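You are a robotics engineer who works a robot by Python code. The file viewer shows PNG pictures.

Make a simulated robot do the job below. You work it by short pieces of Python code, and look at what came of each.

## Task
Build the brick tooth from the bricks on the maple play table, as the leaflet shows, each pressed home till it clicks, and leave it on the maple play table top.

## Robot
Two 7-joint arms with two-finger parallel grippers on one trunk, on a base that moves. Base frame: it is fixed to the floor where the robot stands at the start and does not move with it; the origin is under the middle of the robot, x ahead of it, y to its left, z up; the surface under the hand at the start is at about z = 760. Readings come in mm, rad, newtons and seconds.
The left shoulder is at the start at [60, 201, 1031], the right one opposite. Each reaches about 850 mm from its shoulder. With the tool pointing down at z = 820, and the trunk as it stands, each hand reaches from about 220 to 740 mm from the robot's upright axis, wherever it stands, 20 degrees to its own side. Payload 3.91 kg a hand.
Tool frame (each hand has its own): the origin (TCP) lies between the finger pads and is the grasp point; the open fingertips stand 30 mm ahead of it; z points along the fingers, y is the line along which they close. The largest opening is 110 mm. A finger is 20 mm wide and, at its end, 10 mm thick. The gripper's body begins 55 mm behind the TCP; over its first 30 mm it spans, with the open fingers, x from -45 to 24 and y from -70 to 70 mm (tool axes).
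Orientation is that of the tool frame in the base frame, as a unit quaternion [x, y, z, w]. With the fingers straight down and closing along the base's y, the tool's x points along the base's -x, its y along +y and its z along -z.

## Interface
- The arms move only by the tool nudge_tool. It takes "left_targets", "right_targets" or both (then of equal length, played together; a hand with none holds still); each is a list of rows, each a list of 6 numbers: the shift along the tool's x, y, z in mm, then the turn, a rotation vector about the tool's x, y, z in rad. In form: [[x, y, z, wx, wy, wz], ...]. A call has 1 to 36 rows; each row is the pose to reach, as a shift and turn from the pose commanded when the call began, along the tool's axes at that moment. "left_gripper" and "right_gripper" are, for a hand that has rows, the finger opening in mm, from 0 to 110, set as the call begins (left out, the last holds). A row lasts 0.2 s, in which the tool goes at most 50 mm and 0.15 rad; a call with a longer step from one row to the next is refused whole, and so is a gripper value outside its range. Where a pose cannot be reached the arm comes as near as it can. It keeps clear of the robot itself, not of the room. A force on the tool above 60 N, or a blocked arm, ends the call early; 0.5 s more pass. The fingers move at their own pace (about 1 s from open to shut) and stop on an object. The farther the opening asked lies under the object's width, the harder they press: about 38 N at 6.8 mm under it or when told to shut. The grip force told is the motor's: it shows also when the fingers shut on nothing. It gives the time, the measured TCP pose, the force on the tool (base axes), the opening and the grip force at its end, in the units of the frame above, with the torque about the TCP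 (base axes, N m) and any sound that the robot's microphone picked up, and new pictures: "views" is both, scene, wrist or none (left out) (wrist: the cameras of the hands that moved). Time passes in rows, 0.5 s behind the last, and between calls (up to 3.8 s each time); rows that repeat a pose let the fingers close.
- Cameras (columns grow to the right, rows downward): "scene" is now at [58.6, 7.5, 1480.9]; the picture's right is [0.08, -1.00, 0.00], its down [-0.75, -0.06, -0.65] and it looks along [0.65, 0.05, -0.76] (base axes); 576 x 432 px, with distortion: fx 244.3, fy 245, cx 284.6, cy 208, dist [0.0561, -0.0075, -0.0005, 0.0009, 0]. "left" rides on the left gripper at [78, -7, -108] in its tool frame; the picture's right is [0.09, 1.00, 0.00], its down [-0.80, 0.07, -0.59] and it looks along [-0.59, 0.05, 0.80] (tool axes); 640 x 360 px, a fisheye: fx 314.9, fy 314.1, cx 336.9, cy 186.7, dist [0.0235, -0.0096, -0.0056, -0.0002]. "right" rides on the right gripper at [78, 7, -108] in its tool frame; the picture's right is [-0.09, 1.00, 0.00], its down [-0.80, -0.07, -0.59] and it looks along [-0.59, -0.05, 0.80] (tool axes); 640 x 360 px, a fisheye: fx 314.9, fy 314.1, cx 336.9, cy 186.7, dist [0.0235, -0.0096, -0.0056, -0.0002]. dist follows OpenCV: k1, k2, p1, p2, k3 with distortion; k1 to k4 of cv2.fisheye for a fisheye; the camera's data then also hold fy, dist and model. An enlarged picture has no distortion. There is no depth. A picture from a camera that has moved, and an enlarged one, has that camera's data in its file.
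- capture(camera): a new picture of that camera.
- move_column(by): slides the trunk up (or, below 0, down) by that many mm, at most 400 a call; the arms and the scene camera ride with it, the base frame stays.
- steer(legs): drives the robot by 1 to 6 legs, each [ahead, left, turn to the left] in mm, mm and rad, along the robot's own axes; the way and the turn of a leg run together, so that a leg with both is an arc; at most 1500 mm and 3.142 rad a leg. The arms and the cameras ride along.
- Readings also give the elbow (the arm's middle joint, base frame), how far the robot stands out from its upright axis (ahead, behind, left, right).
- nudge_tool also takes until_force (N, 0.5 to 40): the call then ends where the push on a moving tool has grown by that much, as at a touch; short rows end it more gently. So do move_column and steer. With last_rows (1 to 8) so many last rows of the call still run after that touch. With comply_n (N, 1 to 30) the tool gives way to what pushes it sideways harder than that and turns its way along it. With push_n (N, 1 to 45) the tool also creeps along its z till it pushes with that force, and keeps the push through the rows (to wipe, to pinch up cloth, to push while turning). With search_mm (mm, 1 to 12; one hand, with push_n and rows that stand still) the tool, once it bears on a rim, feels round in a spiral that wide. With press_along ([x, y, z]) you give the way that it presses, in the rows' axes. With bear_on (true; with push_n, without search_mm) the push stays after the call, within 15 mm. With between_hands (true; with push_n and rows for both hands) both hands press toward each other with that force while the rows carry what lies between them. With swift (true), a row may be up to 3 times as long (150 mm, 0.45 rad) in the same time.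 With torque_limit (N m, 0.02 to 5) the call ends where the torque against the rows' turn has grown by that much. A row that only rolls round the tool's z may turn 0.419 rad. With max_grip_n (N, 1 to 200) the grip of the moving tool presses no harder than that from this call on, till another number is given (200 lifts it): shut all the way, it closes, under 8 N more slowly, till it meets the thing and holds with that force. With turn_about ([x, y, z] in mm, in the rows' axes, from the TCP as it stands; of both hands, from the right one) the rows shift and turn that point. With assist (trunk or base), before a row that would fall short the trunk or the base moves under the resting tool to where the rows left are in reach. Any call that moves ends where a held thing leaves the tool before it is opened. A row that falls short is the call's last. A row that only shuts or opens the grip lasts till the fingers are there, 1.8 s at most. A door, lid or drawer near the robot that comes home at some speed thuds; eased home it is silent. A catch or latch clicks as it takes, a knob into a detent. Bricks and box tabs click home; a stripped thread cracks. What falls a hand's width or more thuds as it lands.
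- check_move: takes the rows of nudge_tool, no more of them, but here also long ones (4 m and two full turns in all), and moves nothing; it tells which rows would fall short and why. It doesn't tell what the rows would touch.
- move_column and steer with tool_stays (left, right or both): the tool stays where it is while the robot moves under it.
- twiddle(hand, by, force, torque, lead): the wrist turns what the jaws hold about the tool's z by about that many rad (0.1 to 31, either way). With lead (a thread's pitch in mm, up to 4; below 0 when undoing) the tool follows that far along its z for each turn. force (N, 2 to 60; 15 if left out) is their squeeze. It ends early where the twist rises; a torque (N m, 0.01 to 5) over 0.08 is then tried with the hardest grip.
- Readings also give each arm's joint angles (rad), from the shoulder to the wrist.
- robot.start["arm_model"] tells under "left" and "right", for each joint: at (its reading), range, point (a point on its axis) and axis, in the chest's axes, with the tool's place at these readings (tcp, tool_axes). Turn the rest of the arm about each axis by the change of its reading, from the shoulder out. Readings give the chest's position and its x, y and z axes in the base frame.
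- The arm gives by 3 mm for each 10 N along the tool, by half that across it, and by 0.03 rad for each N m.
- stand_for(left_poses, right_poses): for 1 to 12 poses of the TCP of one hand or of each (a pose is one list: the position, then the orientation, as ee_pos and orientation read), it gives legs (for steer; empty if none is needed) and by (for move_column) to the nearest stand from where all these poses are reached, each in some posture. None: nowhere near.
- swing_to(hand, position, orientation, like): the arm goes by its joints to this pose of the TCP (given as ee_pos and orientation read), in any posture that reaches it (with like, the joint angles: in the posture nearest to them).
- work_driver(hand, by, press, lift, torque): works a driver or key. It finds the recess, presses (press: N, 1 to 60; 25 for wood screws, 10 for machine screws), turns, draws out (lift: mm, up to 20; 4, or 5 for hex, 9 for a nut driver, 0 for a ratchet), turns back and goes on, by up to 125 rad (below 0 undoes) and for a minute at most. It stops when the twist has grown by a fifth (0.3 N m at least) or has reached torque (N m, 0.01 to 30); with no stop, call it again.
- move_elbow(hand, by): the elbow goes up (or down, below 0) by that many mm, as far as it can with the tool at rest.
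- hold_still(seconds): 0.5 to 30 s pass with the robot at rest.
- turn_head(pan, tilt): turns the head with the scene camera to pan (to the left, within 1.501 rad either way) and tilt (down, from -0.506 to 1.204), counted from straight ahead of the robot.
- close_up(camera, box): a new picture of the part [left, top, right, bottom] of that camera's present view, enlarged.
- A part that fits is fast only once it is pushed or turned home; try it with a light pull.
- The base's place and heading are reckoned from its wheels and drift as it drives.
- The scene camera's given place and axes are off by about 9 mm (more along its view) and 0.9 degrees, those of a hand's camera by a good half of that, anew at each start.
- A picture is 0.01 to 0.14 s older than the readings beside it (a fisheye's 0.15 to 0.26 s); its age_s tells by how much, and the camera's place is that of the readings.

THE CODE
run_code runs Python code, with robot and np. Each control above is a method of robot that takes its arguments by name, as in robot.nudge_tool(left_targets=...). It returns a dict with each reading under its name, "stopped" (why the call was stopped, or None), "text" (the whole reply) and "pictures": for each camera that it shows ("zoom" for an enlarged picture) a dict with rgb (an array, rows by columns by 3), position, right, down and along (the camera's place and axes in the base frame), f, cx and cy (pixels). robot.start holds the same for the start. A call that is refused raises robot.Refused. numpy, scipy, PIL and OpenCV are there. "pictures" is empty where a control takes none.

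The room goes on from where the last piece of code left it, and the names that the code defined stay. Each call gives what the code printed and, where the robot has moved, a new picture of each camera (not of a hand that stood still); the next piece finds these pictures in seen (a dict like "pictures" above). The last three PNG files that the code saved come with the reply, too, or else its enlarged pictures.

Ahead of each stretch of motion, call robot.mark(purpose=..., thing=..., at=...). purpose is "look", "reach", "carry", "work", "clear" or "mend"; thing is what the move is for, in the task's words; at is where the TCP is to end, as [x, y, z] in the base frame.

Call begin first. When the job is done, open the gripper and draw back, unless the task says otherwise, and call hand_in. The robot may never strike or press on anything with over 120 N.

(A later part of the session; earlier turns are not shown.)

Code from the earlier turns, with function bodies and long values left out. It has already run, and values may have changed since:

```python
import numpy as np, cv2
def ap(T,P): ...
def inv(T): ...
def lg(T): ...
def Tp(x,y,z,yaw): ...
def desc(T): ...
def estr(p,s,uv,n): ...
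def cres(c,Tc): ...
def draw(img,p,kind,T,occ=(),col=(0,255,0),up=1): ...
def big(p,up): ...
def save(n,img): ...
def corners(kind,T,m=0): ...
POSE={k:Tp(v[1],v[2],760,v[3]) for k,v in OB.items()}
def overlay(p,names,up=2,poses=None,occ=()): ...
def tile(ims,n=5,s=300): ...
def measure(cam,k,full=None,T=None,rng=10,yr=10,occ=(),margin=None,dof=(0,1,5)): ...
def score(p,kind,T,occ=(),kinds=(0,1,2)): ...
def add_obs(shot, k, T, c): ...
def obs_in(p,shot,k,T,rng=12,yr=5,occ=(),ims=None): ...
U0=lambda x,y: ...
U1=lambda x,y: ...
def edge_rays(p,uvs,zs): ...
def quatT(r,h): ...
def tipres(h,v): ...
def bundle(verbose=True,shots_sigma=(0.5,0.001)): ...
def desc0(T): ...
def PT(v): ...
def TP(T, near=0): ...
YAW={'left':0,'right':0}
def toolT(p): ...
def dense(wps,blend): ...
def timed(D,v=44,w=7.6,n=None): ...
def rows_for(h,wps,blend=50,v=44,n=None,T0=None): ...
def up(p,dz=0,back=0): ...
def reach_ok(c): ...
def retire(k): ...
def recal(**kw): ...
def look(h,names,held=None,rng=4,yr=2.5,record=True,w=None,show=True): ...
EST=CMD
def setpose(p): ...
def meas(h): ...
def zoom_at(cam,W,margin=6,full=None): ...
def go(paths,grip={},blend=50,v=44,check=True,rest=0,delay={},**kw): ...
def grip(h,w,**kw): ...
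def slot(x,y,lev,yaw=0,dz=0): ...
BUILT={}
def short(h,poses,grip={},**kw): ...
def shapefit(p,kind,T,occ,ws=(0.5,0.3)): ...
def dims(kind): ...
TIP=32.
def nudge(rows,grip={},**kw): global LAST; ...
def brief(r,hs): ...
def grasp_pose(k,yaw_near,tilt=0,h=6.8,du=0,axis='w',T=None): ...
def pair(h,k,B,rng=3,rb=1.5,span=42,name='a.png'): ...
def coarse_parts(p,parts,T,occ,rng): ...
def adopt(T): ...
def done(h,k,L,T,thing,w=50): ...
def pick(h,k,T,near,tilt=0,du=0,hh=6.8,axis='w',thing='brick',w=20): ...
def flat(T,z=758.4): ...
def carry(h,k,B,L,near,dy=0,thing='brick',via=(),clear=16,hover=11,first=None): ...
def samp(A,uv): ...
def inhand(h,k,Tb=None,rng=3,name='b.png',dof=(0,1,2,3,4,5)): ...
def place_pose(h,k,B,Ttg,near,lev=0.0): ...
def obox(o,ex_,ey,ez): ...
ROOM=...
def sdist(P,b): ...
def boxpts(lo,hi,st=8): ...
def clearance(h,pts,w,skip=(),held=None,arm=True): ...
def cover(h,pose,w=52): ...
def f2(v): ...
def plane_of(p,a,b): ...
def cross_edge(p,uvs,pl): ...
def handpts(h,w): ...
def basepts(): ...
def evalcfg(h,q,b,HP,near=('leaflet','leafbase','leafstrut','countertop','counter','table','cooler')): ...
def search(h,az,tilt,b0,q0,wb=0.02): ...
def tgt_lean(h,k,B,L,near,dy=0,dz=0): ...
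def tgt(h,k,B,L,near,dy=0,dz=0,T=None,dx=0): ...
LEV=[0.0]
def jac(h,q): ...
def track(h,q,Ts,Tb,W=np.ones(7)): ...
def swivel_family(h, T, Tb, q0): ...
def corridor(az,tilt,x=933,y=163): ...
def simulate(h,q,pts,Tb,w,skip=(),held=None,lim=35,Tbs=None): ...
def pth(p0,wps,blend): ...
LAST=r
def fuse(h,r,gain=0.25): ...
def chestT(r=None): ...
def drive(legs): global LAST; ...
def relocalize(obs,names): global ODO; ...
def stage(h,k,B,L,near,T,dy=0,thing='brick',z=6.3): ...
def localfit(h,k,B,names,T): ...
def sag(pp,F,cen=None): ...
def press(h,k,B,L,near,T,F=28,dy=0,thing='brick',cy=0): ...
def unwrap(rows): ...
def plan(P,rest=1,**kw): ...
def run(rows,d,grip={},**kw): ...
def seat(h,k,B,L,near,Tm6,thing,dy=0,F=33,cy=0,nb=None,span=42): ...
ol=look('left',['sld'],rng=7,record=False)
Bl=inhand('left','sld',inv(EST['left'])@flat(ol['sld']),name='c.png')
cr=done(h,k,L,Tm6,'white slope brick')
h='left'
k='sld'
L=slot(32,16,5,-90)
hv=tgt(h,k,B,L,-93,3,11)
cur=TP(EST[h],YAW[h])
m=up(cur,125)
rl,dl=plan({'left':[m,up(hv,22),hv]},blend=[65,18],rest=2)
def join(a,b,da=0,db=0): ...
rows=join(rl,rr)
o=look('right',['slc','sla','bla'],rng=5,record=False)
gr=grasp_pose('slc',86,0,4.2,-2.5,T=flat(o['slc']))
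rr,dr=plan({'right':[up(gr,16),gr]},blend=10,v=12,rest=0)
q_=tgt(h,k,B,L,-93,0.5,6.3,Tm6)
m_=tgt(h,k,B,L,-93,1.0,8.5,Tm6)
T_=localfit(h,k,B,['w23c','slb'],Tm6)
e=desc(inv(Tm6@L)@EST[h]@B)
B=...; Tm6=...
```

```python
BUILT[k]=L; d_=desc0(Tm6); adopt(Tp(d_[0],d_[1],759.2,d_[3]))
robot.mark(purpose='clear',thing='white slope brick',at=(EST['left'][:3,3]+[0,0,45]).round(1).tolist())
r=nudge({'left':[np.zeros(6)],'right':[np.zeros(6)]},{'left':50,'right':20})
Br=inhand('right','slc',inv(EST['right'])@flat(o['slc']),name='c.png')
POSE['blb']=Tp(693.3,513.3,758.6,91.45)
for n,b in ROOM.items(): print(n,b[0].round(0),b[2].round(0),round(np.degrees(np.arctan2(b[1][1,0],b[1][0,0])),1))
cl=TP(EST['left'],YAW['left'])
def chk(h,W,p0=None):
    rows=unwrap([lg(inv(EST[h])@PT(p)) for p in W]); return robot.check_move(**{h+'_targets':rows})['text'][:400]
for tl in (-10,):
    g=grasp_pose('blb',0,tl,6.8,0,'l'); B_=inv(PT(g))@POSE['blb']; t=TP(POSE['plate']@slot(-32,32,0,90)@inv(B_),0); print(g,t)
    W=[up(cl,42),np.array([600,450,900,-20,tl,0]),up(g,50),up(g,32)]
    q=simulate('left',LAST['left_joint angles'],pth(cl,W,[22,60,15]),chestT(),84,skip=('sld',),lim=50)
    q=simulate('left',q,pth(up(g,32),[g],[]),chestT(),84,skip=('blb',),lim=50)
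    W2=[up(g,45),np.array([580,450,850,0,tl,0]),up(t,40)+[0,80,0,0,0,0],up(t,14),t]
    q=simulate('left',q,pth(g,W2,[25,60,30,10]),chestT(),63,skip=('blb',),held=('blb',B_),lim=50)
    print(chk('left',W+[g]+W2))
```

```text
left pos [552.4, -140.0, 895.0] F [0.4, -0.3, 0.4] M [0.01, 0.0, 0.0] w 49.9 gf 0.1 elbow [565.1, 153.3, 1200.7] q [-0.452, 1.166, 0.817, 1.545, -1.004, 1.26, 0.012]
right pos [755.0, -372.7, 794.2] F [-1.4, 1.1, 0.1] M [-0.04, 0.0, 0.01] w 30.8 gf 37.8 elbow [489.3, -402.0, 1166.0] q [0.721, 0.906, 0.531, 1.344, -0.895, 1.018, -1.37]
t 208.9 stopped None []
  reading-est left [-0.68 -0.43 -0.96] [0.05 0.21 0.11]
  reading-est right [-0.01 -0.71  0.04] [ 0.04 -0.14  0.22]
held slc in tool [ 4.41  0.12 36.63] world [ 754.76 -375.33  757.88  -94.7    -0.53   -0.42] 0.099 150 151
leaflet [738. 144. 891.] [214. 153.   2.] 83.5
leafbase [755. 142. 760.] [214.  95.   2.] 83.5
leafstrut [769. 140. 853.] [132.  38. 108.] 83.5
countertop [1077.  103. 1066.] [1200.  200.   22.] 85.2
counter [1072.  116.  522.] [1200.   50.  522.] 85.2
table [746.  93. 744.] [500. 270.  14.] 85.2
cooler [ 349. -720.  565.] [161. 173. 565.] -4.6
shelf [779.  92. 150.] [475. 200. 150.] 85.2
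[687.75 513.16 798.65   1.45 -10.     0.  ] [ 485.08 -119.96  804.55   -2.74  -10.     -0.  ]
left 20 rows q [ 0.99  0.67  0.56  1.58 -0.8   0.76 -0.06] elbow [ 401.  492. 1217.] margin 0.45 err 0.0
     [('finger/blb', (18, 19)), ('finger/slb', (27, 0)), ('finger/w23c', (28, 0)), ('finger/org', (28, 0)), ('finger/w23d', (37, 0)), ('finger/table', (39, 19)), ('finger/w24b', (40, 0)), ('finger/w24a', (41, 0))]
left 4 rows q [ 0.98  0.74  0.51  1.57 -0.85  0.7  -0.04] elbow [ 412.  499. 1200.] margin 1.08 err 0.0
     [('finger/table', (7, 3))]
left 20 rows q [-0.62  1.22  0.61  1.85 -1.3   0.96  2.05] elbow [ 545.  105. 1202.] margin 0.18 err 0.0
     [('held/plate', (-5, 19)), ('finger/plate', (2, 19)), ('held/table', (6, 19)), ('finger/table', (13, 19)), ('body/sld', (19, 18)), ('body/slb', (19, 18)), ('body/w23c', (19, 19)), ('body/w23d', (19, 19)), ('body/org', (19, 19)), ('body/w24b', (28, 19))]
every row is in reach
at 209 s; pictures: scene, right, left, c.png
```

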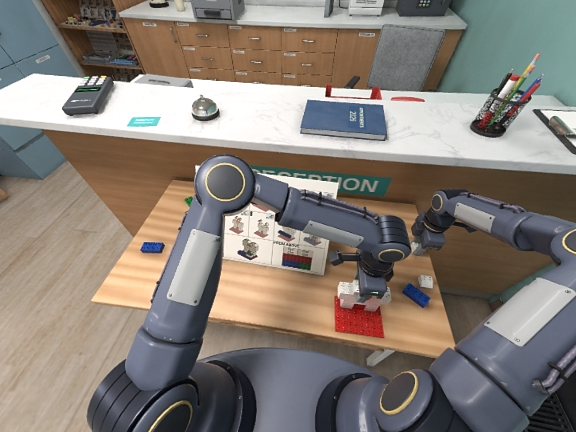

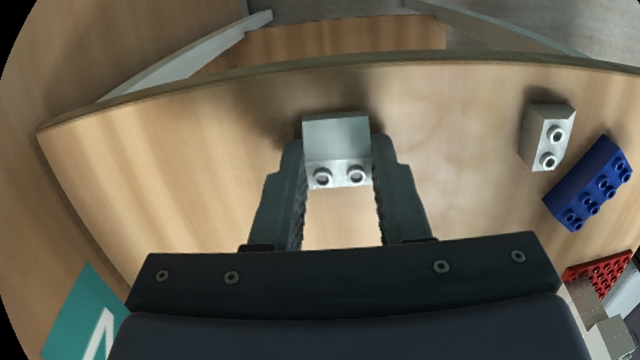

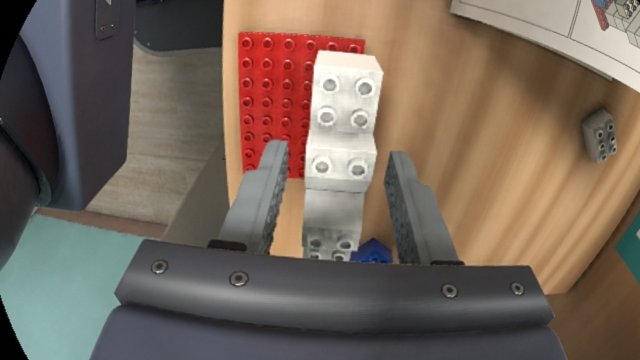

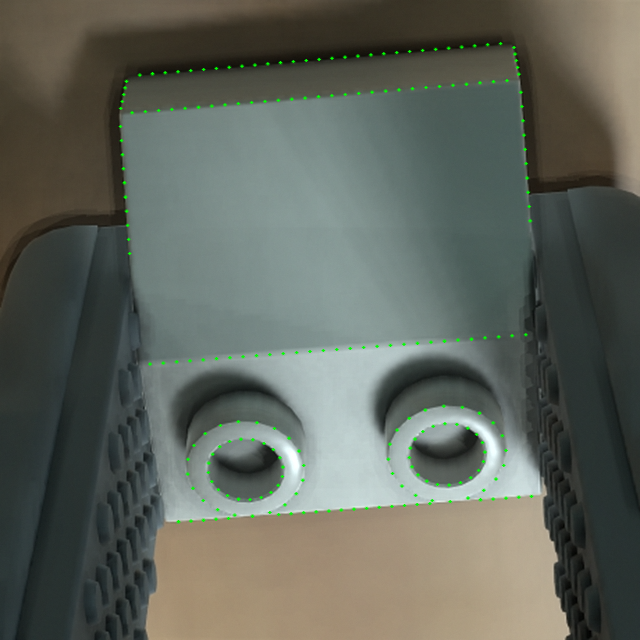

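```python
gl=grasp_pose('blb',0,-10,6.8,0,'l')
rl,dl=plan({'left':[up(cl,42),np.array([600,450,900,-20,-10,0]),up(gl,50),up(gl,34)]},blend=[22,60,15],rest=1)
h='right';k='slc';B=Br; L=slot(32,-48,5,-90); POSE['plate']=Tp(0,2.2,0,0)@POSE['plate']
hv=tgt(h,k,B,L,87,-5,11); cur=TP(EST[h],YAW[h]); print(cur,hv)
m=up(cur,122); m[0]-=25; m[1]+=15
rr,dr=plan({'right':[m,up(hv,20)+[0,-4,0,0,0,0],hv]},blend=[60,18],rest=2)
q=simulate('right',LAST['right_joint angles'],dr['right'][1],chestT(),31,skip=(k,),held=(k,B),lim=45)
rows=join(rl,rr,0,5); t_=robot.check_move(**{a+'_targets':x for a,x in rows.items()})['text']; print(t_); assert 'every row' in t_
robot.mark(purpose='carry',thing='white slope brick',at=tgt(h,k,B,L,87)[:3].round(1).tolist())
r=run(rows,{**dl,**dr},{'left':84})
B,Tm,Tm6=pair(h,k,B)
```

```text
21 every row is in reach
[ 755.23 -371.    794.51   85.11   -0.08    0.03] [ 550.82 -201.64  908.14   87.07   -0.08    0.03]
13 right hand would fall short: row 9, 10, 11, 12, 13 (row 9: the arm would meet the other arm; short by 3.0 mm and 0.0 rad; the last pose is in reach with the trunk moved by -200.0 mm; with assist the robot looks for a place from which the rows are in reach)
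right 11 rows q [ 0.69  0.25  0.74  2.26 -0.72  0.85 -0.95] elbow [ 353. -329. 1318.] margin 0.39 err 0.0
     [('held/slb', (3, 10)), ('finger/slb', (5, 10)), ('held/w23d', (6, 10)), ('held/table', (10, 0)), ('finger/w23d', (11, 10)), ('finger/table', (15, 0)), ('held/org', (20, 10)), ('finger/org', (23, 10)), ('held/w24a', (25, 10)), ('finger/w24a', (30, 10))]
every row is in reach
left pos [684.2, 511.7, 832.4] F [0.3, -0.8, 1.0] M [0.01, -0.03, -0.01] w 83.9 gf 0.0 elbow [397.0, 487.5, 1218.2] q [0.979, 0.656, 0.541, 1.59, -0.782, 0.756, -0.073]
right pos [550.6, -203.1, 907.4] F [-0.9, 0.3, -0.5] M [0.0, 0.0, 0.0] w 30.8 gf 38.0 elbow [346.8, -328.2, 1318.6] q [0.703, 0.237, 0.749, 2.265, -0.712, 0.845, -0.962]
t 214.2 stopped None []
  reading-est left [-1.49  0.62  0.04] [ 0.11 -0.02  0.1 ]
  reading-est right [ 0.   -0.47 -0.45] [0.18 0.05 0.25]
held slc in tool [ 4.58  0.25 36.44] world [ 550.38 -206.28  871.58  -92.41   -0.9    -0.85] 0.099 151 151
model [ 521.21 -152.39  758.95   -2.87] 0.193 1046 1075 6dof [ 521.04 -152.24  758.55   -2.8     0.16   -0.07] 0.158
brick in model [ 31.83 -52.36 112.63 -89.54  -0.9   -0.85] 6dof [ 31.63 -52.68 113.05 -89.61  -0.83  -0.69]
at 214 s; pictures: scene, right, left, a.png
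```

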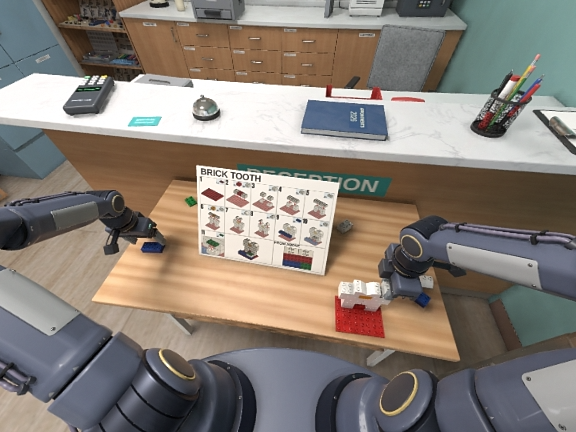

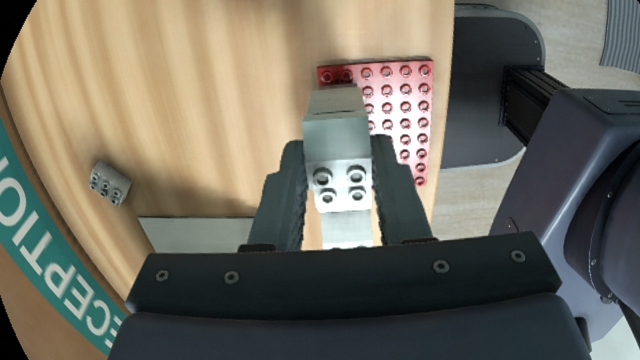

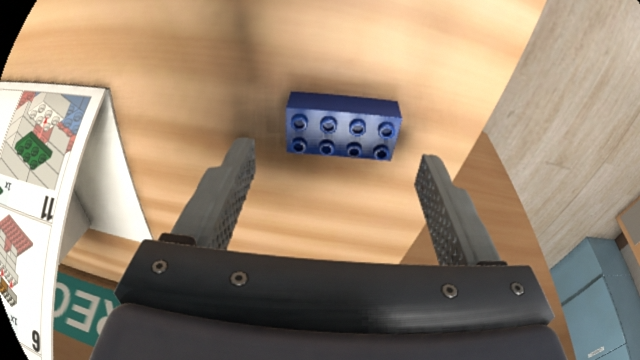

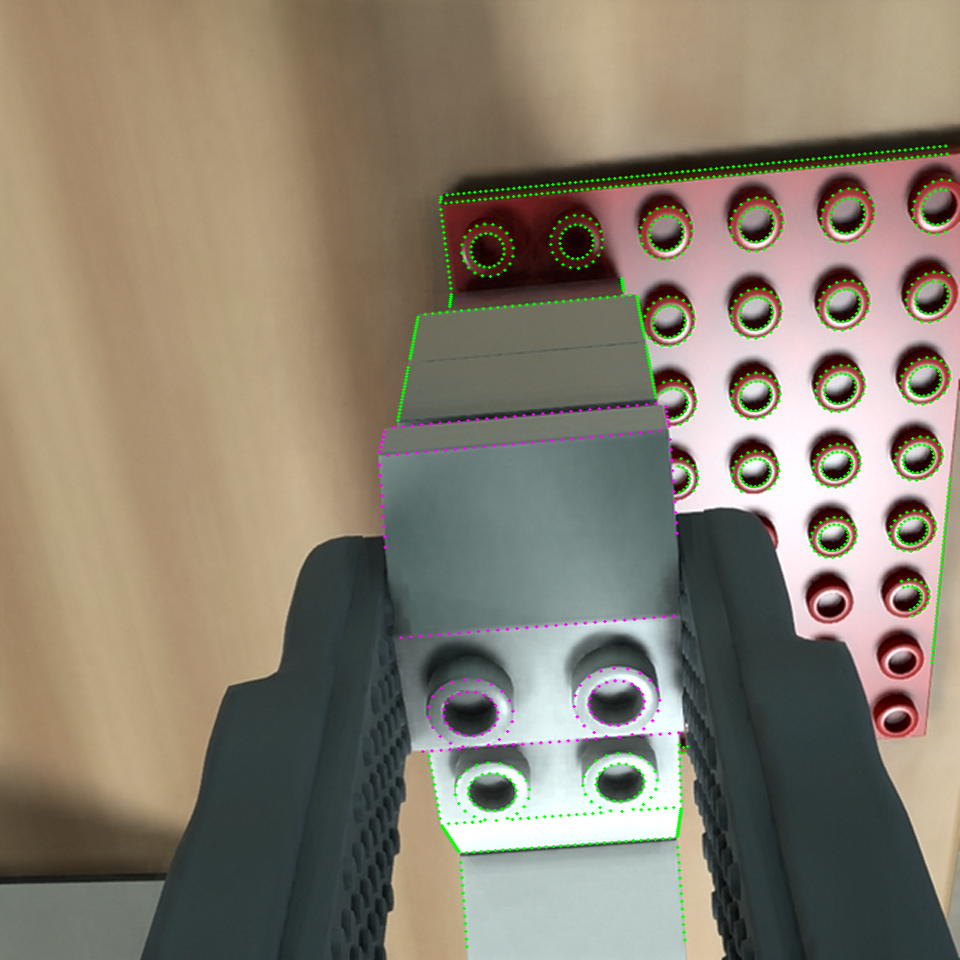

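```python
ol=look('left',['blb'],rng=5,record=False); POSE['blb']=flat(ol['blb'],758.6)
gl=grasp_pose('blb',0,-10,6.9,0,'l',T=flat(ol['blb']))
rl,dl=plan({'left':[up(gl,0,16),gl]},blend=10,v=12,rest=0)
adopt(Tm6); T_=localfit(h,k,B,['w23d','slb','w24a'],Tm6)
LEV[0]=0.4; q_=tgt(h,k,B,L,87,-0.6,6.3,T_); m_=tgt(h,k,B,L,87,-1.6,8.5,T_); LEV[0]=0
robot.mark(purpose='carry',thing='white slope brick',at=q_[:3].round(1).tolist())
r=run(join({'right':[lg(inv(EST[h])@PT(p)) for p in (m_,q_)]},rl),dl)
B,Tm,Tm6=pair(h,k,B,rng=1.5); T_=localfit(h,k,B,['w23d','slb','w24a'],Tm6)
e=desc(inv(T_@L)@EST[h]@B); print(e)
if abs(e[0])<1.6 and abs(e[1])<1.6 and e[2]>4.8:
    r,ok=press(h,k,B,L,87,T_,F=28,dy=-0.1,thing='white slope brick'); print(ok)
    B,Tm,Tm6=pair(h,k,B,rng=1.5)
```

```text
left28 blb [694.3  515.41 758.5   91.55] was [693.3  513.3  758.6   91.45] 0.09 433 449 True
6 every row is in reach
local ['w23d', 'slb', 'w24a'] [ 31.7  -52.43 112.66 -89.56  -0.83  -0.69] 0.089 190 191
right pos [550.2, -200.5, 903.5] F [0.3, -0.4, -0.6] M [0.0, 0.01, 0.02] w 30.8 gf 37.5 elbow [354.3, -334.5, 1314.3] q [0.693, 0.26, 0.74, 2.269, -0.731, 0.833, -0.937]
left pos [684.6, 514.8, 797.3] F [0.2, -0.2, -0.7] M [0.03, 0.01, -0.06] w 83.9 gf 0.1 elbow [411.3, 498.2, 1202.1] q [0.963, 0.726, 0.492, 1.58, -0.824, 0.691, -0.052]
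t 215.8 stopped None []
  reading-est right [-0.1  -1.02  0.43] [-0.25 -0.07 -0.23]
  reading-est left [-0.96  1.22 -0.44] [ 0.16 -0.04  0.16]
held slc in tool [ 4.45  0.13 36.58] world [ 550.93 -202.6   866.49  -93.16   -0.5    -0.23] 0.09 151 151
model [ 521.43 -151.3   758.78   -3.01] 0.205 1039 1072 6dof [ 521.6  -151.43  758.86   -3.15   -0.14   -0.13] 0.149
brick in model [ 32.15 -49.69 107.7  -90.15  -0.5   -0.23] 6dof [ 32.37 -49.72 107.44 -90.01  -0.37  -0.38]
local ['w23d', 'slb', 'w24a'] [ 32.44 -49.52 107.12 -89.97  -0.37  -0.38] 0.083 207 208
[ 1.52  0.44  5.82  0.03 -0.37 -0.38]
right pos [550.4, -199.1, 897.0] F [-0.5, 0.4, 1.8] M [-0.01, 0.05, 0.04] w 30.8 gf 37.7 elbow [361.0, -331.3, 1312.4] q [0.677, 0.279, 0.726, 2.274, -0.757, 0.824, -0.909]
t 218.1 stopped None ['heard: click']
  reading-est right [ 0.06 -0.52  0.07] [-0.22  0.06 -0.21]
True
held slc in tool [ 4.41  0.05 36.61] world [ 550.66 -201.17  860.27  -93.41   -0.44    0.03] 0.085 151 151
model [ 521.58 -151.04  758.5    -3.16] 0.169 953 983 6dof [ 521.64 -151.08  758.64   -3.18   -0.06    0.03] 0.152
brick in model [ 31.8  -48.45 101.77 -90.25  -0.44   0.03] 6dof [ 31.86 -48.34 101.63 -90.23  -0.48  -0.03]
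at 218 s; pictures: scene, right, left, a.png
```

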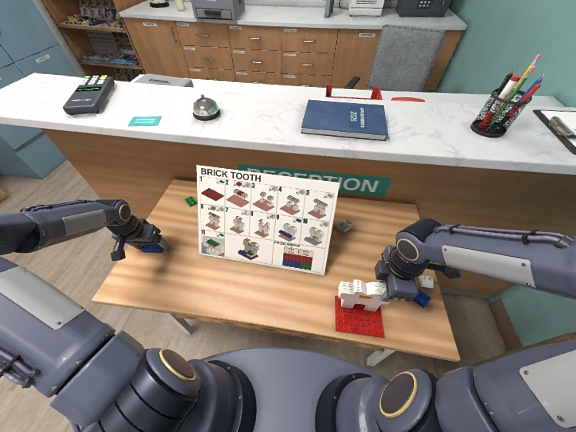

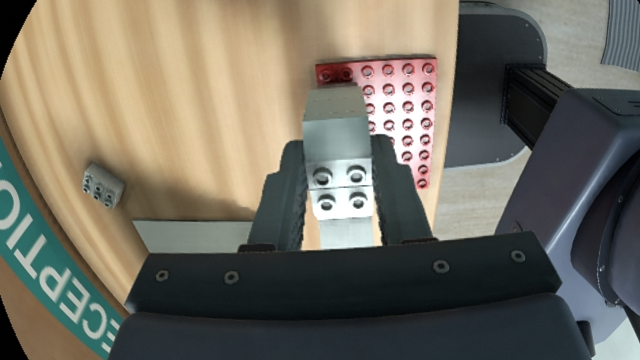

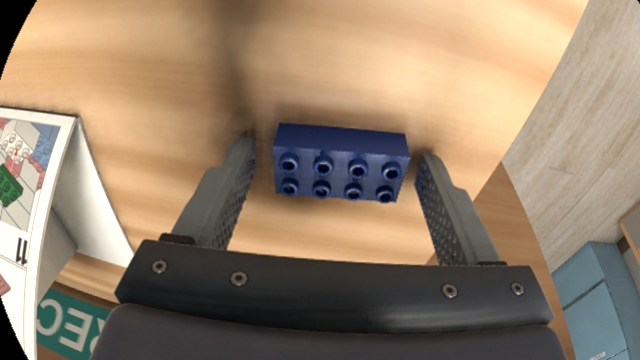

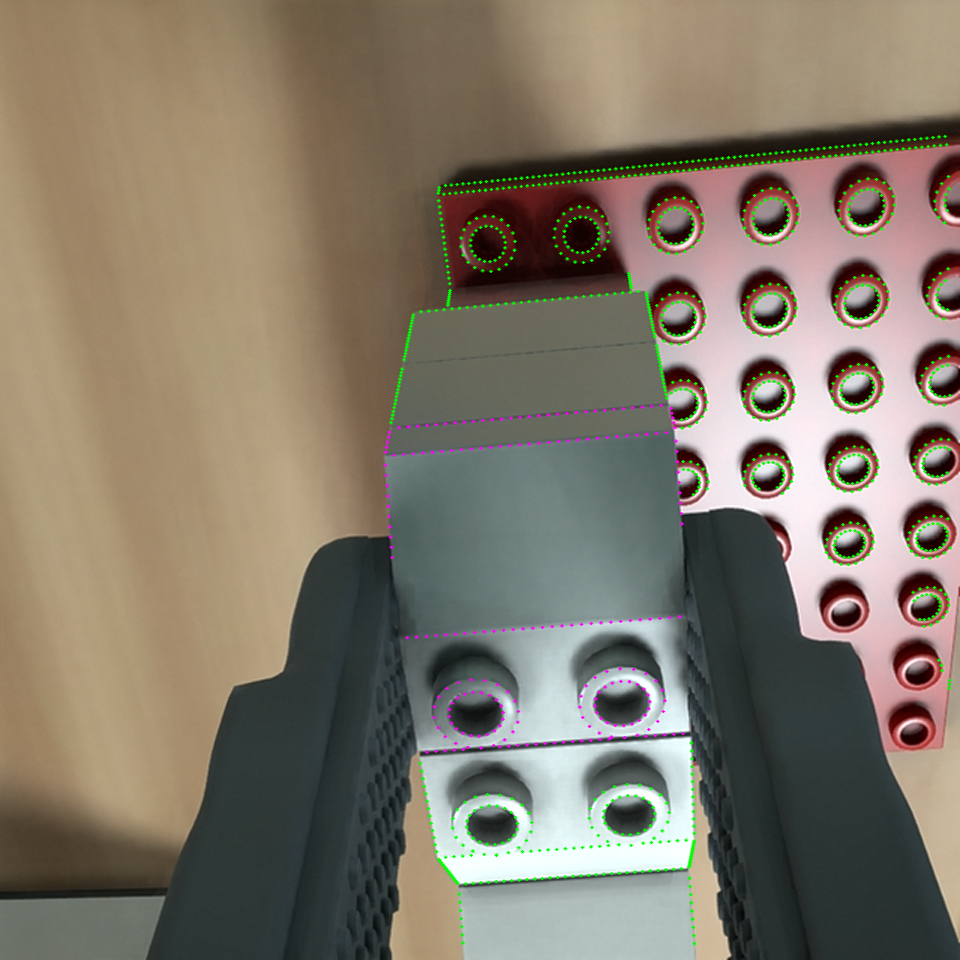

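```python
BUILT[k]=L; d_=desc0(Tm6); adopt(Tp(d_[0],d_[1],759.2,d_[3]))
robot.mark(purpose='clear',thing='white slope brick',at=(EST['right'][:3,3]+[0,0,45]).round(1).tolist())
r=nudge({'left':[np.zeros(6)],'right':[np.zeros(6)]},{'left':50,'right':46})
Bl=inhand('left','blb',inv(EST['left'])@flat(ol['blb']),name='c.png'); print('tip clearance',min(ap(inv(Bl),[x,0,TIP])[2] for x in(-10,10)).round(2))
cr=TP(EST['right'],YAW['right']); gr=grasp_pose('sla',-4,0,4.2,-2.0); print(gr)
rr,dr=plan({'right':[up(cr,40),up(gr,90)+[-12,20,0,15,0,0],up(gr,34)]},blend=[22,45],rest=1)
q=simulate('right',LAST['right_joint angles'],dr['right'][1],chestT(),46,skip=(k,),lim=45)
q=simulate('right',q,pth(up(gr,34),[gr],[]),chestT(),46,skip=('sla',),lim=45)
B_=inv(PT(gr))@POSE['sla']; t=TP(POSE['plate']@slot(32,48,5,90)@inv(B_),-90); print(t)
W2=[up(gr,140)+[-10,20,0,-25,0,0],up(t,50)+[0,8,0,0,0,0],up(t,11)+[0,5,0,0,0,0]]
q=simulate('right',q,pth(gr,W2,[60,14]),chestT(),31,skip=('sla',),held=('sla',B_),lim=45)
print(chk('right',[up(cr,40),up(gr,34),gr]+W2))
```

```text
left pos [684.5, 515.2, 797.5] F [0.3, -0.1, -0.4] M [-0.01, 0.01, -0.03] w 62.3 gf 38.0 elbow [409.3, 492.3, 1203.1] q [0.962, 0.724, 0.489, 1.578, -0.822, 0.693, -0.045]
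right pos [550.0, -198.6, 896.7] F [0.2, -0.7, 0.2] M [0.02, 0.03, 0.0] w 45.7 gf 0.0 elbow [358.5, -332.5, 1314.6] q [0.672, 0.278, 0.723, 2.279, -0.764, 0.817, -0.895]
t 219.1 stopped None []
  reading-est left [-0.66  0.66  0.21] [ 0.02  0.09 -0.39]
  reading-est right [-0.19  0.11 -0.31] [0.11 0.15 0.15]
held blb in tool [ 0.92  0.   40.94] world [694.53 515.87 758.02  91.37  -0.25  -0.08] 0.07 409 417
tip clearance 7.24
[ 637.06 -363.72  794.8    -4.54    0.      0.  ]
16 every row is in reach
right 15 rows q [ 0.73  0.56  0.32  1.8  -0.72  0.77  0.13] elbow [ 420. -374. 1258.] margin 0.39 err 0.0
     [('finger/slb', (7, 0)), ('finger/w23d', (14, 0)), ('finger/sla', (16, 14)), ('finger/org', (23, 0)), ('finger/bla', (23, 14)), ('finger/w24a', (32, 0)), ('finger/sld', (35, 0)), ('finger/table', (38, 14))]
right 4 rows q [ 0.72  0.64  0.27  1.8  -0.78  0.7   0.17] elbow [ 438. -382. 1239.] margin 0.85 err 0.0
     [('finger/table', (4, 3)), ('finger/bla', (14, 3))]
[ 556.14 -106.93  896.7   -93.18    0.     -0.  ]
right 15 rows q [-0.    0.36  0.35  2.22 -0.64  0.82  2.47] elbow [ 405. -272. 1327.] margin 0.43 err 0.0
     [('held/sld', (5, 14)), ('held/w23c', (6, 14)), ('finger/sld', (9, 14)), ('held/table', (11, 0)), ('finger/w23c', (11, 14)), ('finger/table', (16, 0)), ('finger/bla', (21, 0)), ('held/bla', (21, 0)), ('held/slc', (21, 8)), ('held/slb', (22, 9))]
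every row is in reach
at 219 s; pictures: scene, right, left, c.png
```

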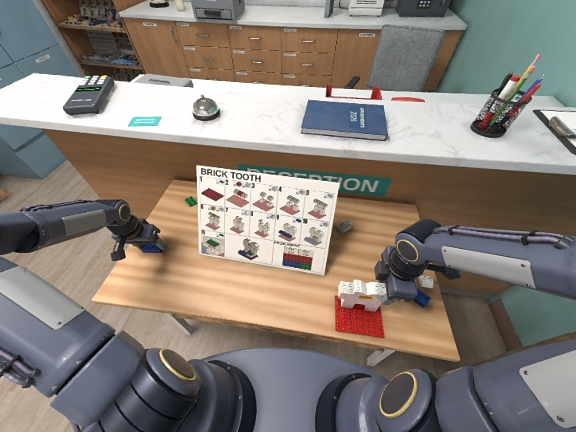

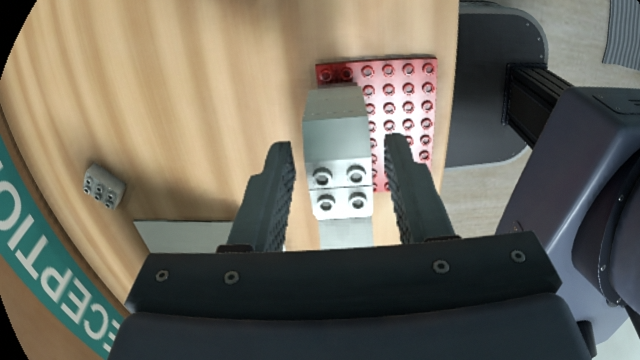

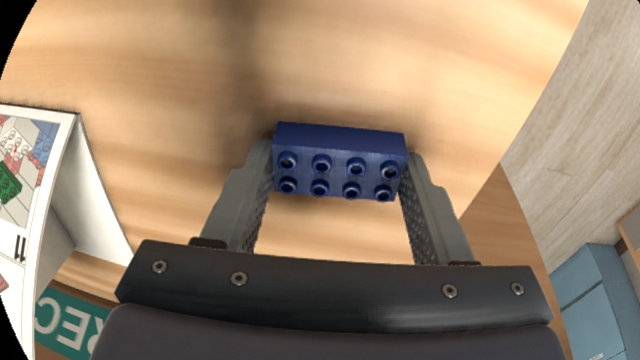

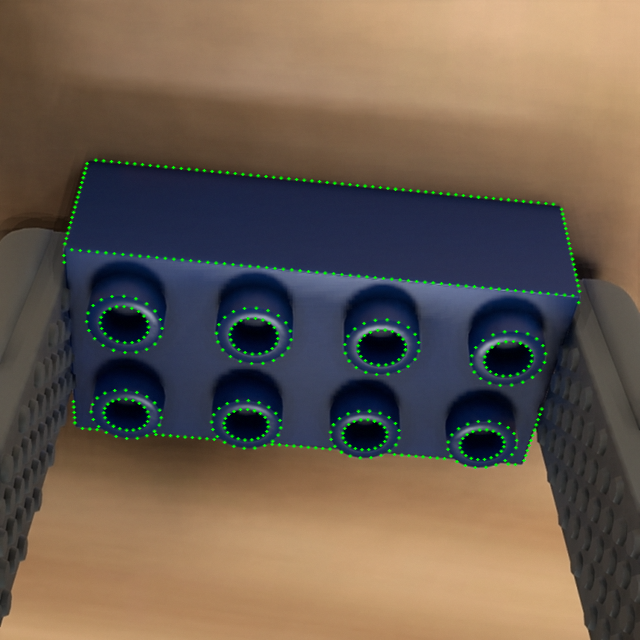

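```python
robot.mark(purpose='reach',thing='white slope brick',at=gr[:3].round(1).tolist())
r=run(rr,dr)
o=look('right',['sla','bla'],rng=5,record=False)
for j in o: POSE[j]=flat(o[j],758.6)
k='sla'; B=pick(h,k,flat(o[k]),-4,du=-1.5,hh=4.2,thing='white slope brick')
```

```text
right pos [637.1, -364.9, 828.2] F [-0.7, -0.4, 0.0] M [0.0, -0.02, -0.02] w 45.7 gf 0.0 elbow [416.7, -379.2, 1256.9] q [0.754, 0.553, 0.34, 1.812, -0.73, 0.771, 0.133]
t 222.5 stopped None []
  reading-est right [-0.14 -0.27 -0.5 ] [-0.14  0.05 -0.05]
right29 sla [ 636.53 -367.33  755.93  175.07] was [ 635.07 -363.57  758.6   175.46] 0.1 183 184 True
right29 bla [ 593.7  -325.34  755.85   48.08] was [ 591.85 -321.87  758.6    48.24] 0.1 463 463 True
right pos [638.3, -369.3, 794.3] F [0.6, 0.5, 0.4] M [0.01, -0.02, -0.02] w 45.7 gf 0.0 elbow [437.0, -387.8, 1238.5] q [0.744, 0.635, 0.291, 1.796, -0.777, 0.702, 0.168]
t 223.7 stopped None []
  reading-est right [ 0.36 -0.27  0.13] [-0.03  0.03  0.04]
right pos [637.9, -369.3, 794.6] F [-0.2, 0.5, 0.3] M [0.02, 0.01, 0.01] w 30.2 gf 38.6 elbow [433.2, -387.7, 1239.5] q [0.744, 0.634, 0.291, 1.796, -0.777, 0.703, 0.168]
t 224.9 stopped None []
  reading-est right [-0.08 -0.23  0.41] [-0.01  0.11  0.03]
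held sla in tool [ 2.56 -0.01 37.  ] world [ 635.52 -367.37  757.74  175.18   -1.09    0.12] 0.097 146 148
tip clearance 4.86
at 225 s; pictures: scene, right, a.png, c.png
```

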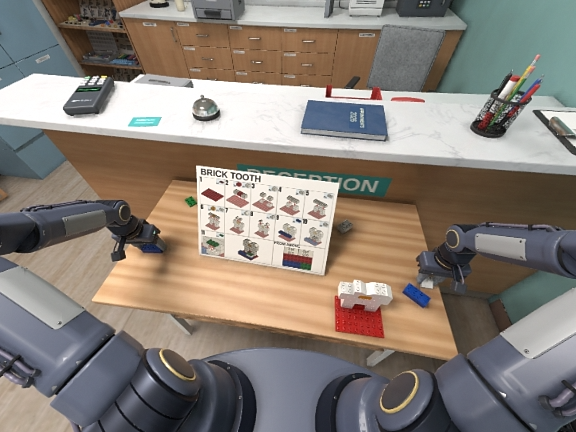

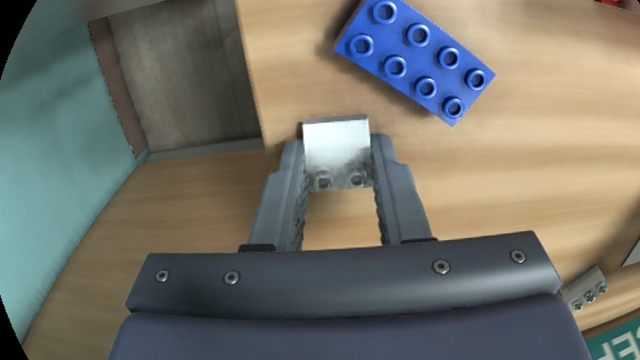

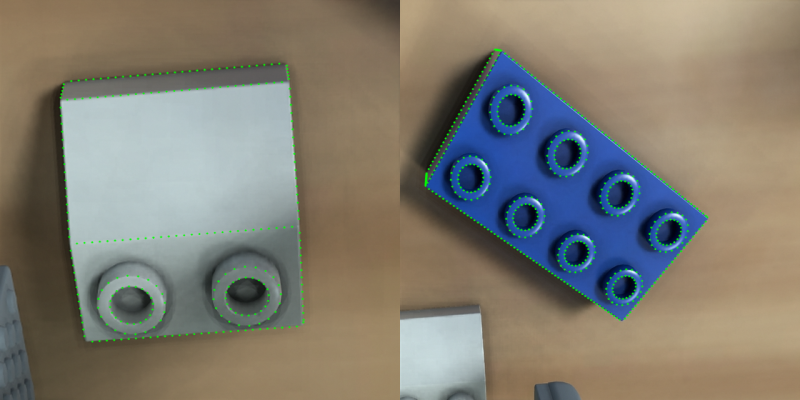

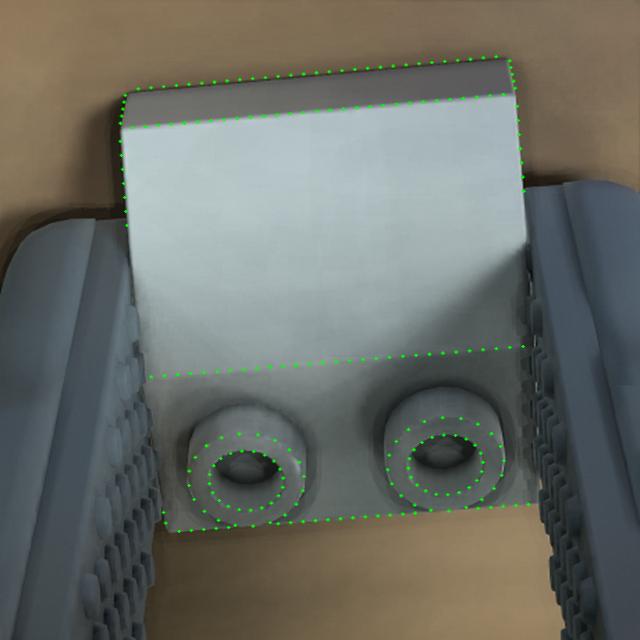

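```python
L=slot(32,48,5,90)
hv=tgt(h,k,B,L,-93,7,11); top=tgt(h,k,B,L,-93,10,50); cur=TP(EST[h],YAW[h]); print(cur,hv)
m=up(cur,145); m[0]-=10; m[1]+=20; m[3]-=28
rr,dr=plan({'right':[m,top,hv]},blend=[60,14],rest=2,v=40); print(np.array(dr['right'][1])[-7:,:4])
q=simulate('right',LAST['right_joint angles'],dr['right'][1],chestT(),31,skip=(k,),held=(k,B),lim=30)
robot.mark(purpose='carry',thing='white slope brick',at=tgt(h,k,B,L,-93)[:3].round(1).tolist())
r=run(rr,dr)
B,Tm,Tm6=pair(h,k,B,rng=5)
```

```text
[ 638.09 -367.58  794.74   -4.95    0.03   -0.01] [ 556.5  -100.52  908.49  -93.3     0.03   -0.01]
17 every row is in reach
[[ 589.96 -214.1   943.88  -65.17]
 [ 581.18 -183.34  944.83  -72.59]
 [ 572.39 -152.58  945.79  -80.01]
 [ 563.61 -121.82  946.74  -87.44]
 [ 556.66  -98.53  936.33  -93.27]
 [ 556.53  -99.98  915.45  -93.3 ]
 [ 556.5  -100.52  908.49  -93.3 ]]
right 15 rows q [ 0.01  0.36  0.37  2.22 -0.65  0.82  2.49] elbow [ 407. -273. 1326.] margin 0.43 err 0.0
     [('held/w23c', (6, 14)), ('held/sld', (7, 14)), ('held/table', (9, 0)), ('finger/sld', (11, 14)), ('finger/w23c', (11, 14)), ('finger/table', (15, 0)), ('held/bla', (20, 0)), ('finger/bla', (21, 0)), ('held/slc', (23, 8)), ('held/slb', (24, 9))]
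right pos [555.6, -100.8, 910.2] F [0.1, -0.1, 0.0] M [-0.01, -0.03, -0.05] w 30.1 gf 37.5 elbow [404.6, -275.1, 1327.8] q [0.007, 0.351, 0.377, 2.232, -0.648, 0.817, 2.494]
t 228.4 stopped None []
  reading-est right [-0.16  1.14  1.19] [-0.26 -0.03  0.1 ]
held sla in tool [ 2.41  0.01 37.03] world [556.67 -97.82 871.76  87.05  -0.42  -0.23] 0.057 150 150
model [ 520.88 -152.71  760.15   -3.22] 0.149 955 961 6dof [ 520.69 -152.84  759.39   -3.24    0.13    0.25] 0.108
brick in model [ 32.64  56.81 111.62  90.27  -0.42  -0.23] 6dof [ 32.56  57.47 112.2   90.29  -0.16  -0.36]
at 228 s; pictures: scene, right, a.png
```

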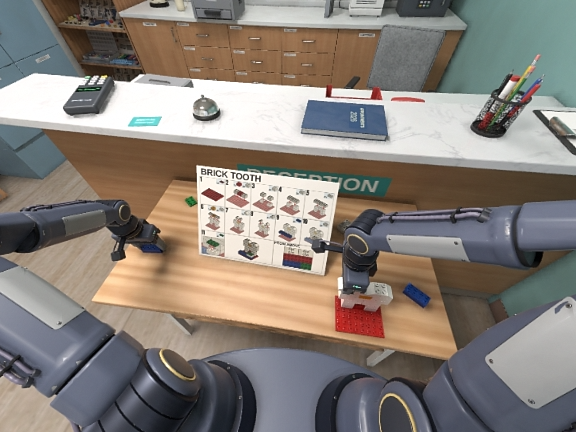

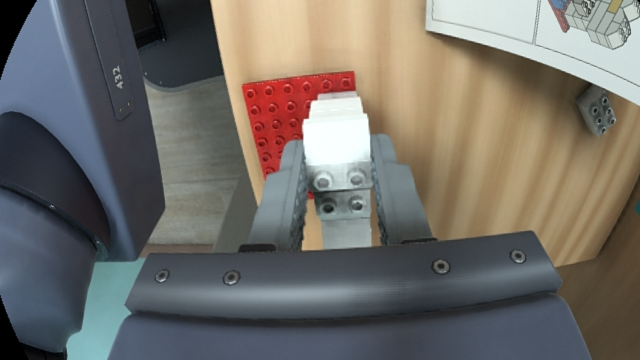

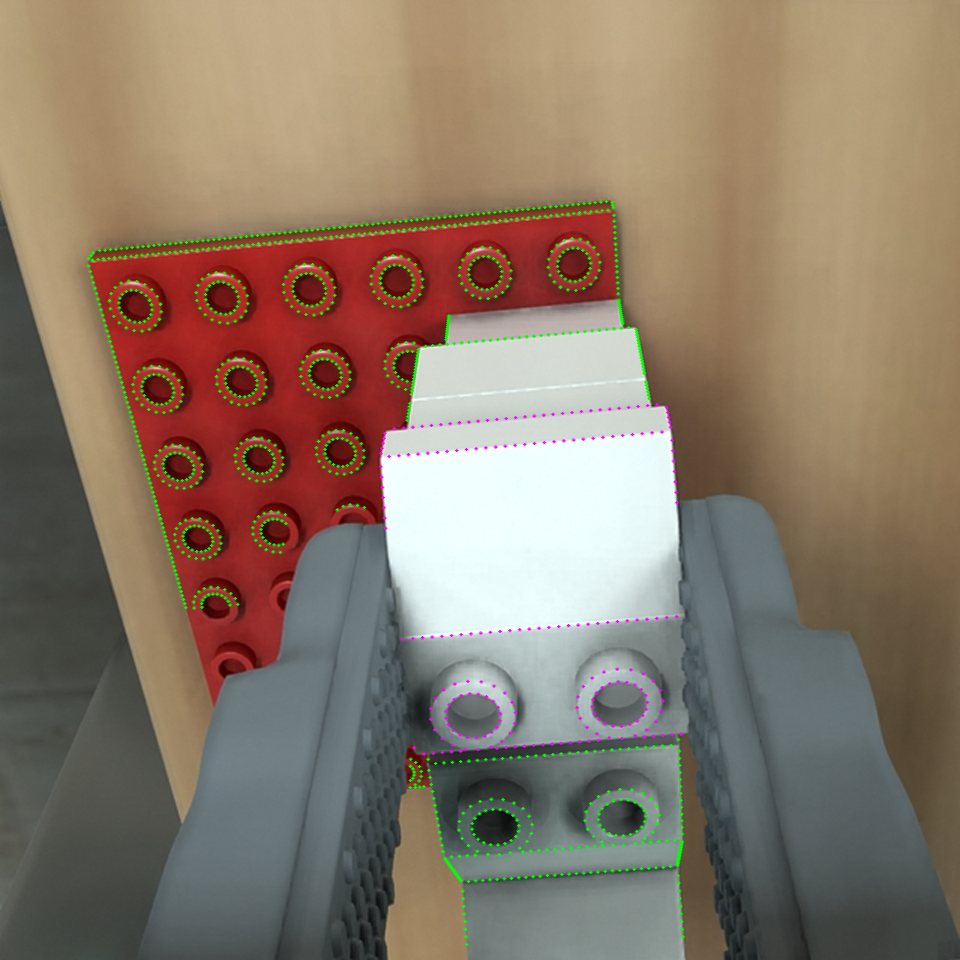

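```python
B,Tm,Tm6=seat(h,k,B,L,-93,Tm6,'white slope brick',dy=0.9)
T_=localfit(h,k,B,['w23c','sld','w24b'],Tm6)
e=desc(inv(T_@L)@EST[h]@B); print(e)
if abs(e[0])<2 and abs(e[1])<1.6 and e[2]>4.8:
    r,ok=press(h,k,B,L,-93,T_,F=28,dy=0.1,thing='white slope brick'); print(ok)
    B,Tm,Tm6=pair(h,k,B,rng=1.5)
```

```text
right pos [555.3, -110.2, 903.3] F [0.1, 0.7, 0.4] M [0.02, -0.03, -0.01] w 30.1 gf 38.1 elbow [403.5, -276.7, 1326.0] q [0.03, 0.353, 0.363, 2.238, -0.653, 0.808, 2.466]
t 229.3 stopped None []
  reading-est right [ 0.53 -0.49 -0.93] [ 0.09 -0.09 -0.21]
held sla in tool [ 2.6   0.09 36.88] world [ 555.81 -106.36  867.04   86.96   -0.61   -0.19] 0.077 150 150
model [ 520.43 -152.63  759.16   -3.65] 0.206 1012 1030 6dof [ 520.57 -152.53  758.9    -3.52   -0.12    0.31] 0.12
brick in model [ 32.36  48.43 107.88  90.61  -0.61  -0.19] 6dof [ 32.56  48.84 107.81  90.48  -0.3   -0.07]
local ['w23c', 'sld', 'w24b'] [ 32.56  48.96 107.96  90.59  -0.3   -0.07] 0.092 191 191
[ 0.96 -0.56  6.66  0.59 -0.3  -0.07]
right pos [554.7, -110.3, 901.3] F [-0.4, -1.2, 16.5] M [0.07, -0.16, -0.01] w 30.1 gf 38.0 elbow [404.7, -276.8, 1325.4] q [0.023, 0.353, 0.349, 2.246, -0.661, 0.791, 2.489]
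t 231.6 stopped None []
False
held sla in tool [ 2.59  0.18 36.87] world [ 555.3  -107.26  860.01   86.47   -0.57   -0.48] 0.067 135 136
model [ 520.41 -153.22  755.09   -3.22] 0.19 913 1018 6dof [ 520.21 -153.35  754.35   -3.26    0.39    0.21] 0.128
brick in model [ 32.25  47.84 104.91  89.69  -0.57  -0.48] 6dof [ 31.7   48.38 105.7   89.73  -0.37  -0.86]
at 232 s; pictures: scene, right, a.png
```

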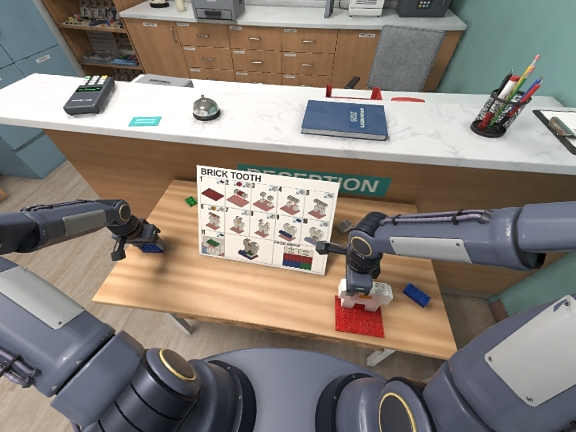

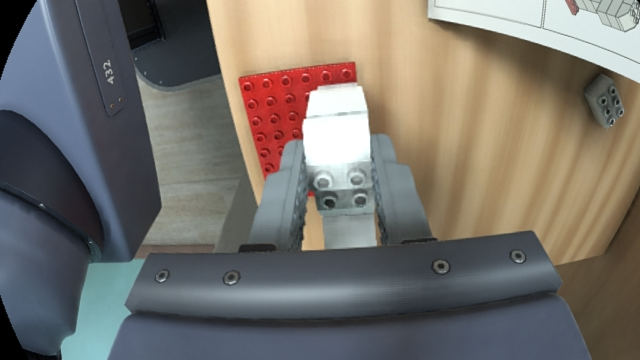

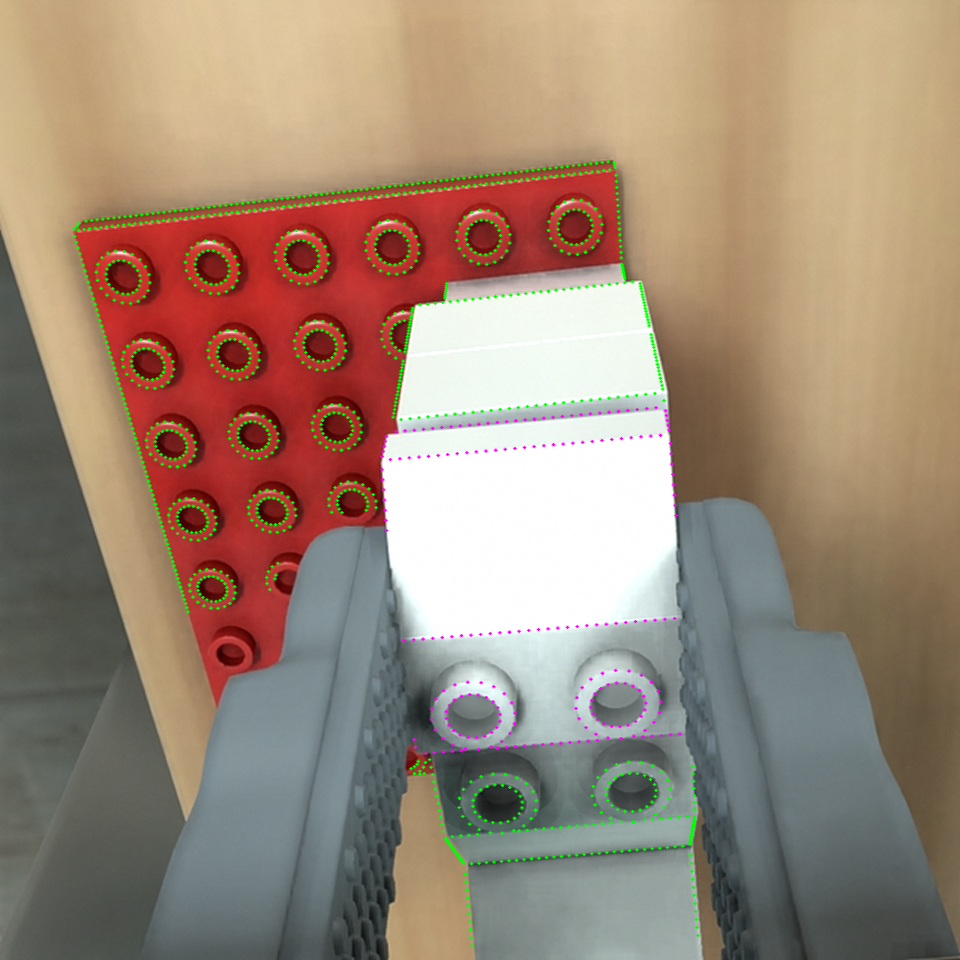

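```python
B,Tm,Tm6=pair(h,k,B,rng=1.0); T_=localfit(h,k,B,['w23c','sld','w24b'],Tm6)
e=desc(inv(T_@L)@EST[h]@B); print(e)
cur=TP(EST[h],YAW[h]); dxy=(T_@L)[:3,:3]@np.r_[-e[0],-e[1],0]
p1=up(cur,4.6); p2=up(cur,5.8); p2[:2]+=dxy[:2]*0.7
robot.mark(purpose='mend',thing='white slope brick',at=p2[:3].round(1).tolist())
r=short(h,[p1,p2,p2,p2])
B,Tm,Tm6=pair(h,k,B,rng=1.5); T_=localfit(h,k,B,['w23c','sld','w24b'],Tm6)
e=desc(inv(T_@L)@EST[h]@B); print(e)
```

```text
held sla in tool [ 2.55  0.17 36.9 ] world [ 555.28 -107.31  859.98   86.45   -0.49   -0.45] 0.065 135 136
model [ 520.4  -153.22  755.09   -3.22] 0.19 913 1018 6dof [ 520.21 -153.34  754.36   -3.25    0.38    0.2 ] 0.126
brick in model [ 32.25  47.8  104.89  89.67  -0.49  -0.45] 6dof [ 31.7   48.33 105.66  89.71  -0.29  -0.83]
local ['w23c', 'sld', 'w24b'] [ 31.33  48.37 105.75  89.7   -0.29  -0.83] 0.08 204 204
[ 0.37  0.67  4.45 -0.3  -0.29 -0.83]
right pos [554.6, -110.8, 902.3] F [-0.3, 0.0, 0.3] M [0.0, 0.02, 0.0] w 30.1 gf 38.3 elbow [405.0, -275.6, 1327.2] q [0.023, 0.351, 0.351, 2.243, -0.651, 0.803, 2.48]
t 232.5 stopped None []
  reading-est right [-0.23  0.77 -0.17] [ 0.16 -0.13  0.22]
held sla in tool [ 2.44  0.02 37.01] world [ 555.5  -107.52  865.63   86.1    -0.33    0.09] 0.06 150 150
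model [ 521.7  -153.35  759.61   -3.56] 0.201 1011 1018 6dof [ 521.82 -153.26  759.31   -3.42   -0.09    0.29] 0.112
brick in model [ 30.89  47.84 106.02  89.66  -0.33   0.09] 6dof [ 31.05  48.22 106.03  89.52  -0.03   0.17]
local ['w23c', 'sld', 'w24b'] [ 31.02  48.23 106.06  89.64  -0.03   0.17] 0.092 206 207
[ 0.23  0.98  4.76 -0.36 -0.03  0.17]
at 233 s; pictures: scene, a.png
```

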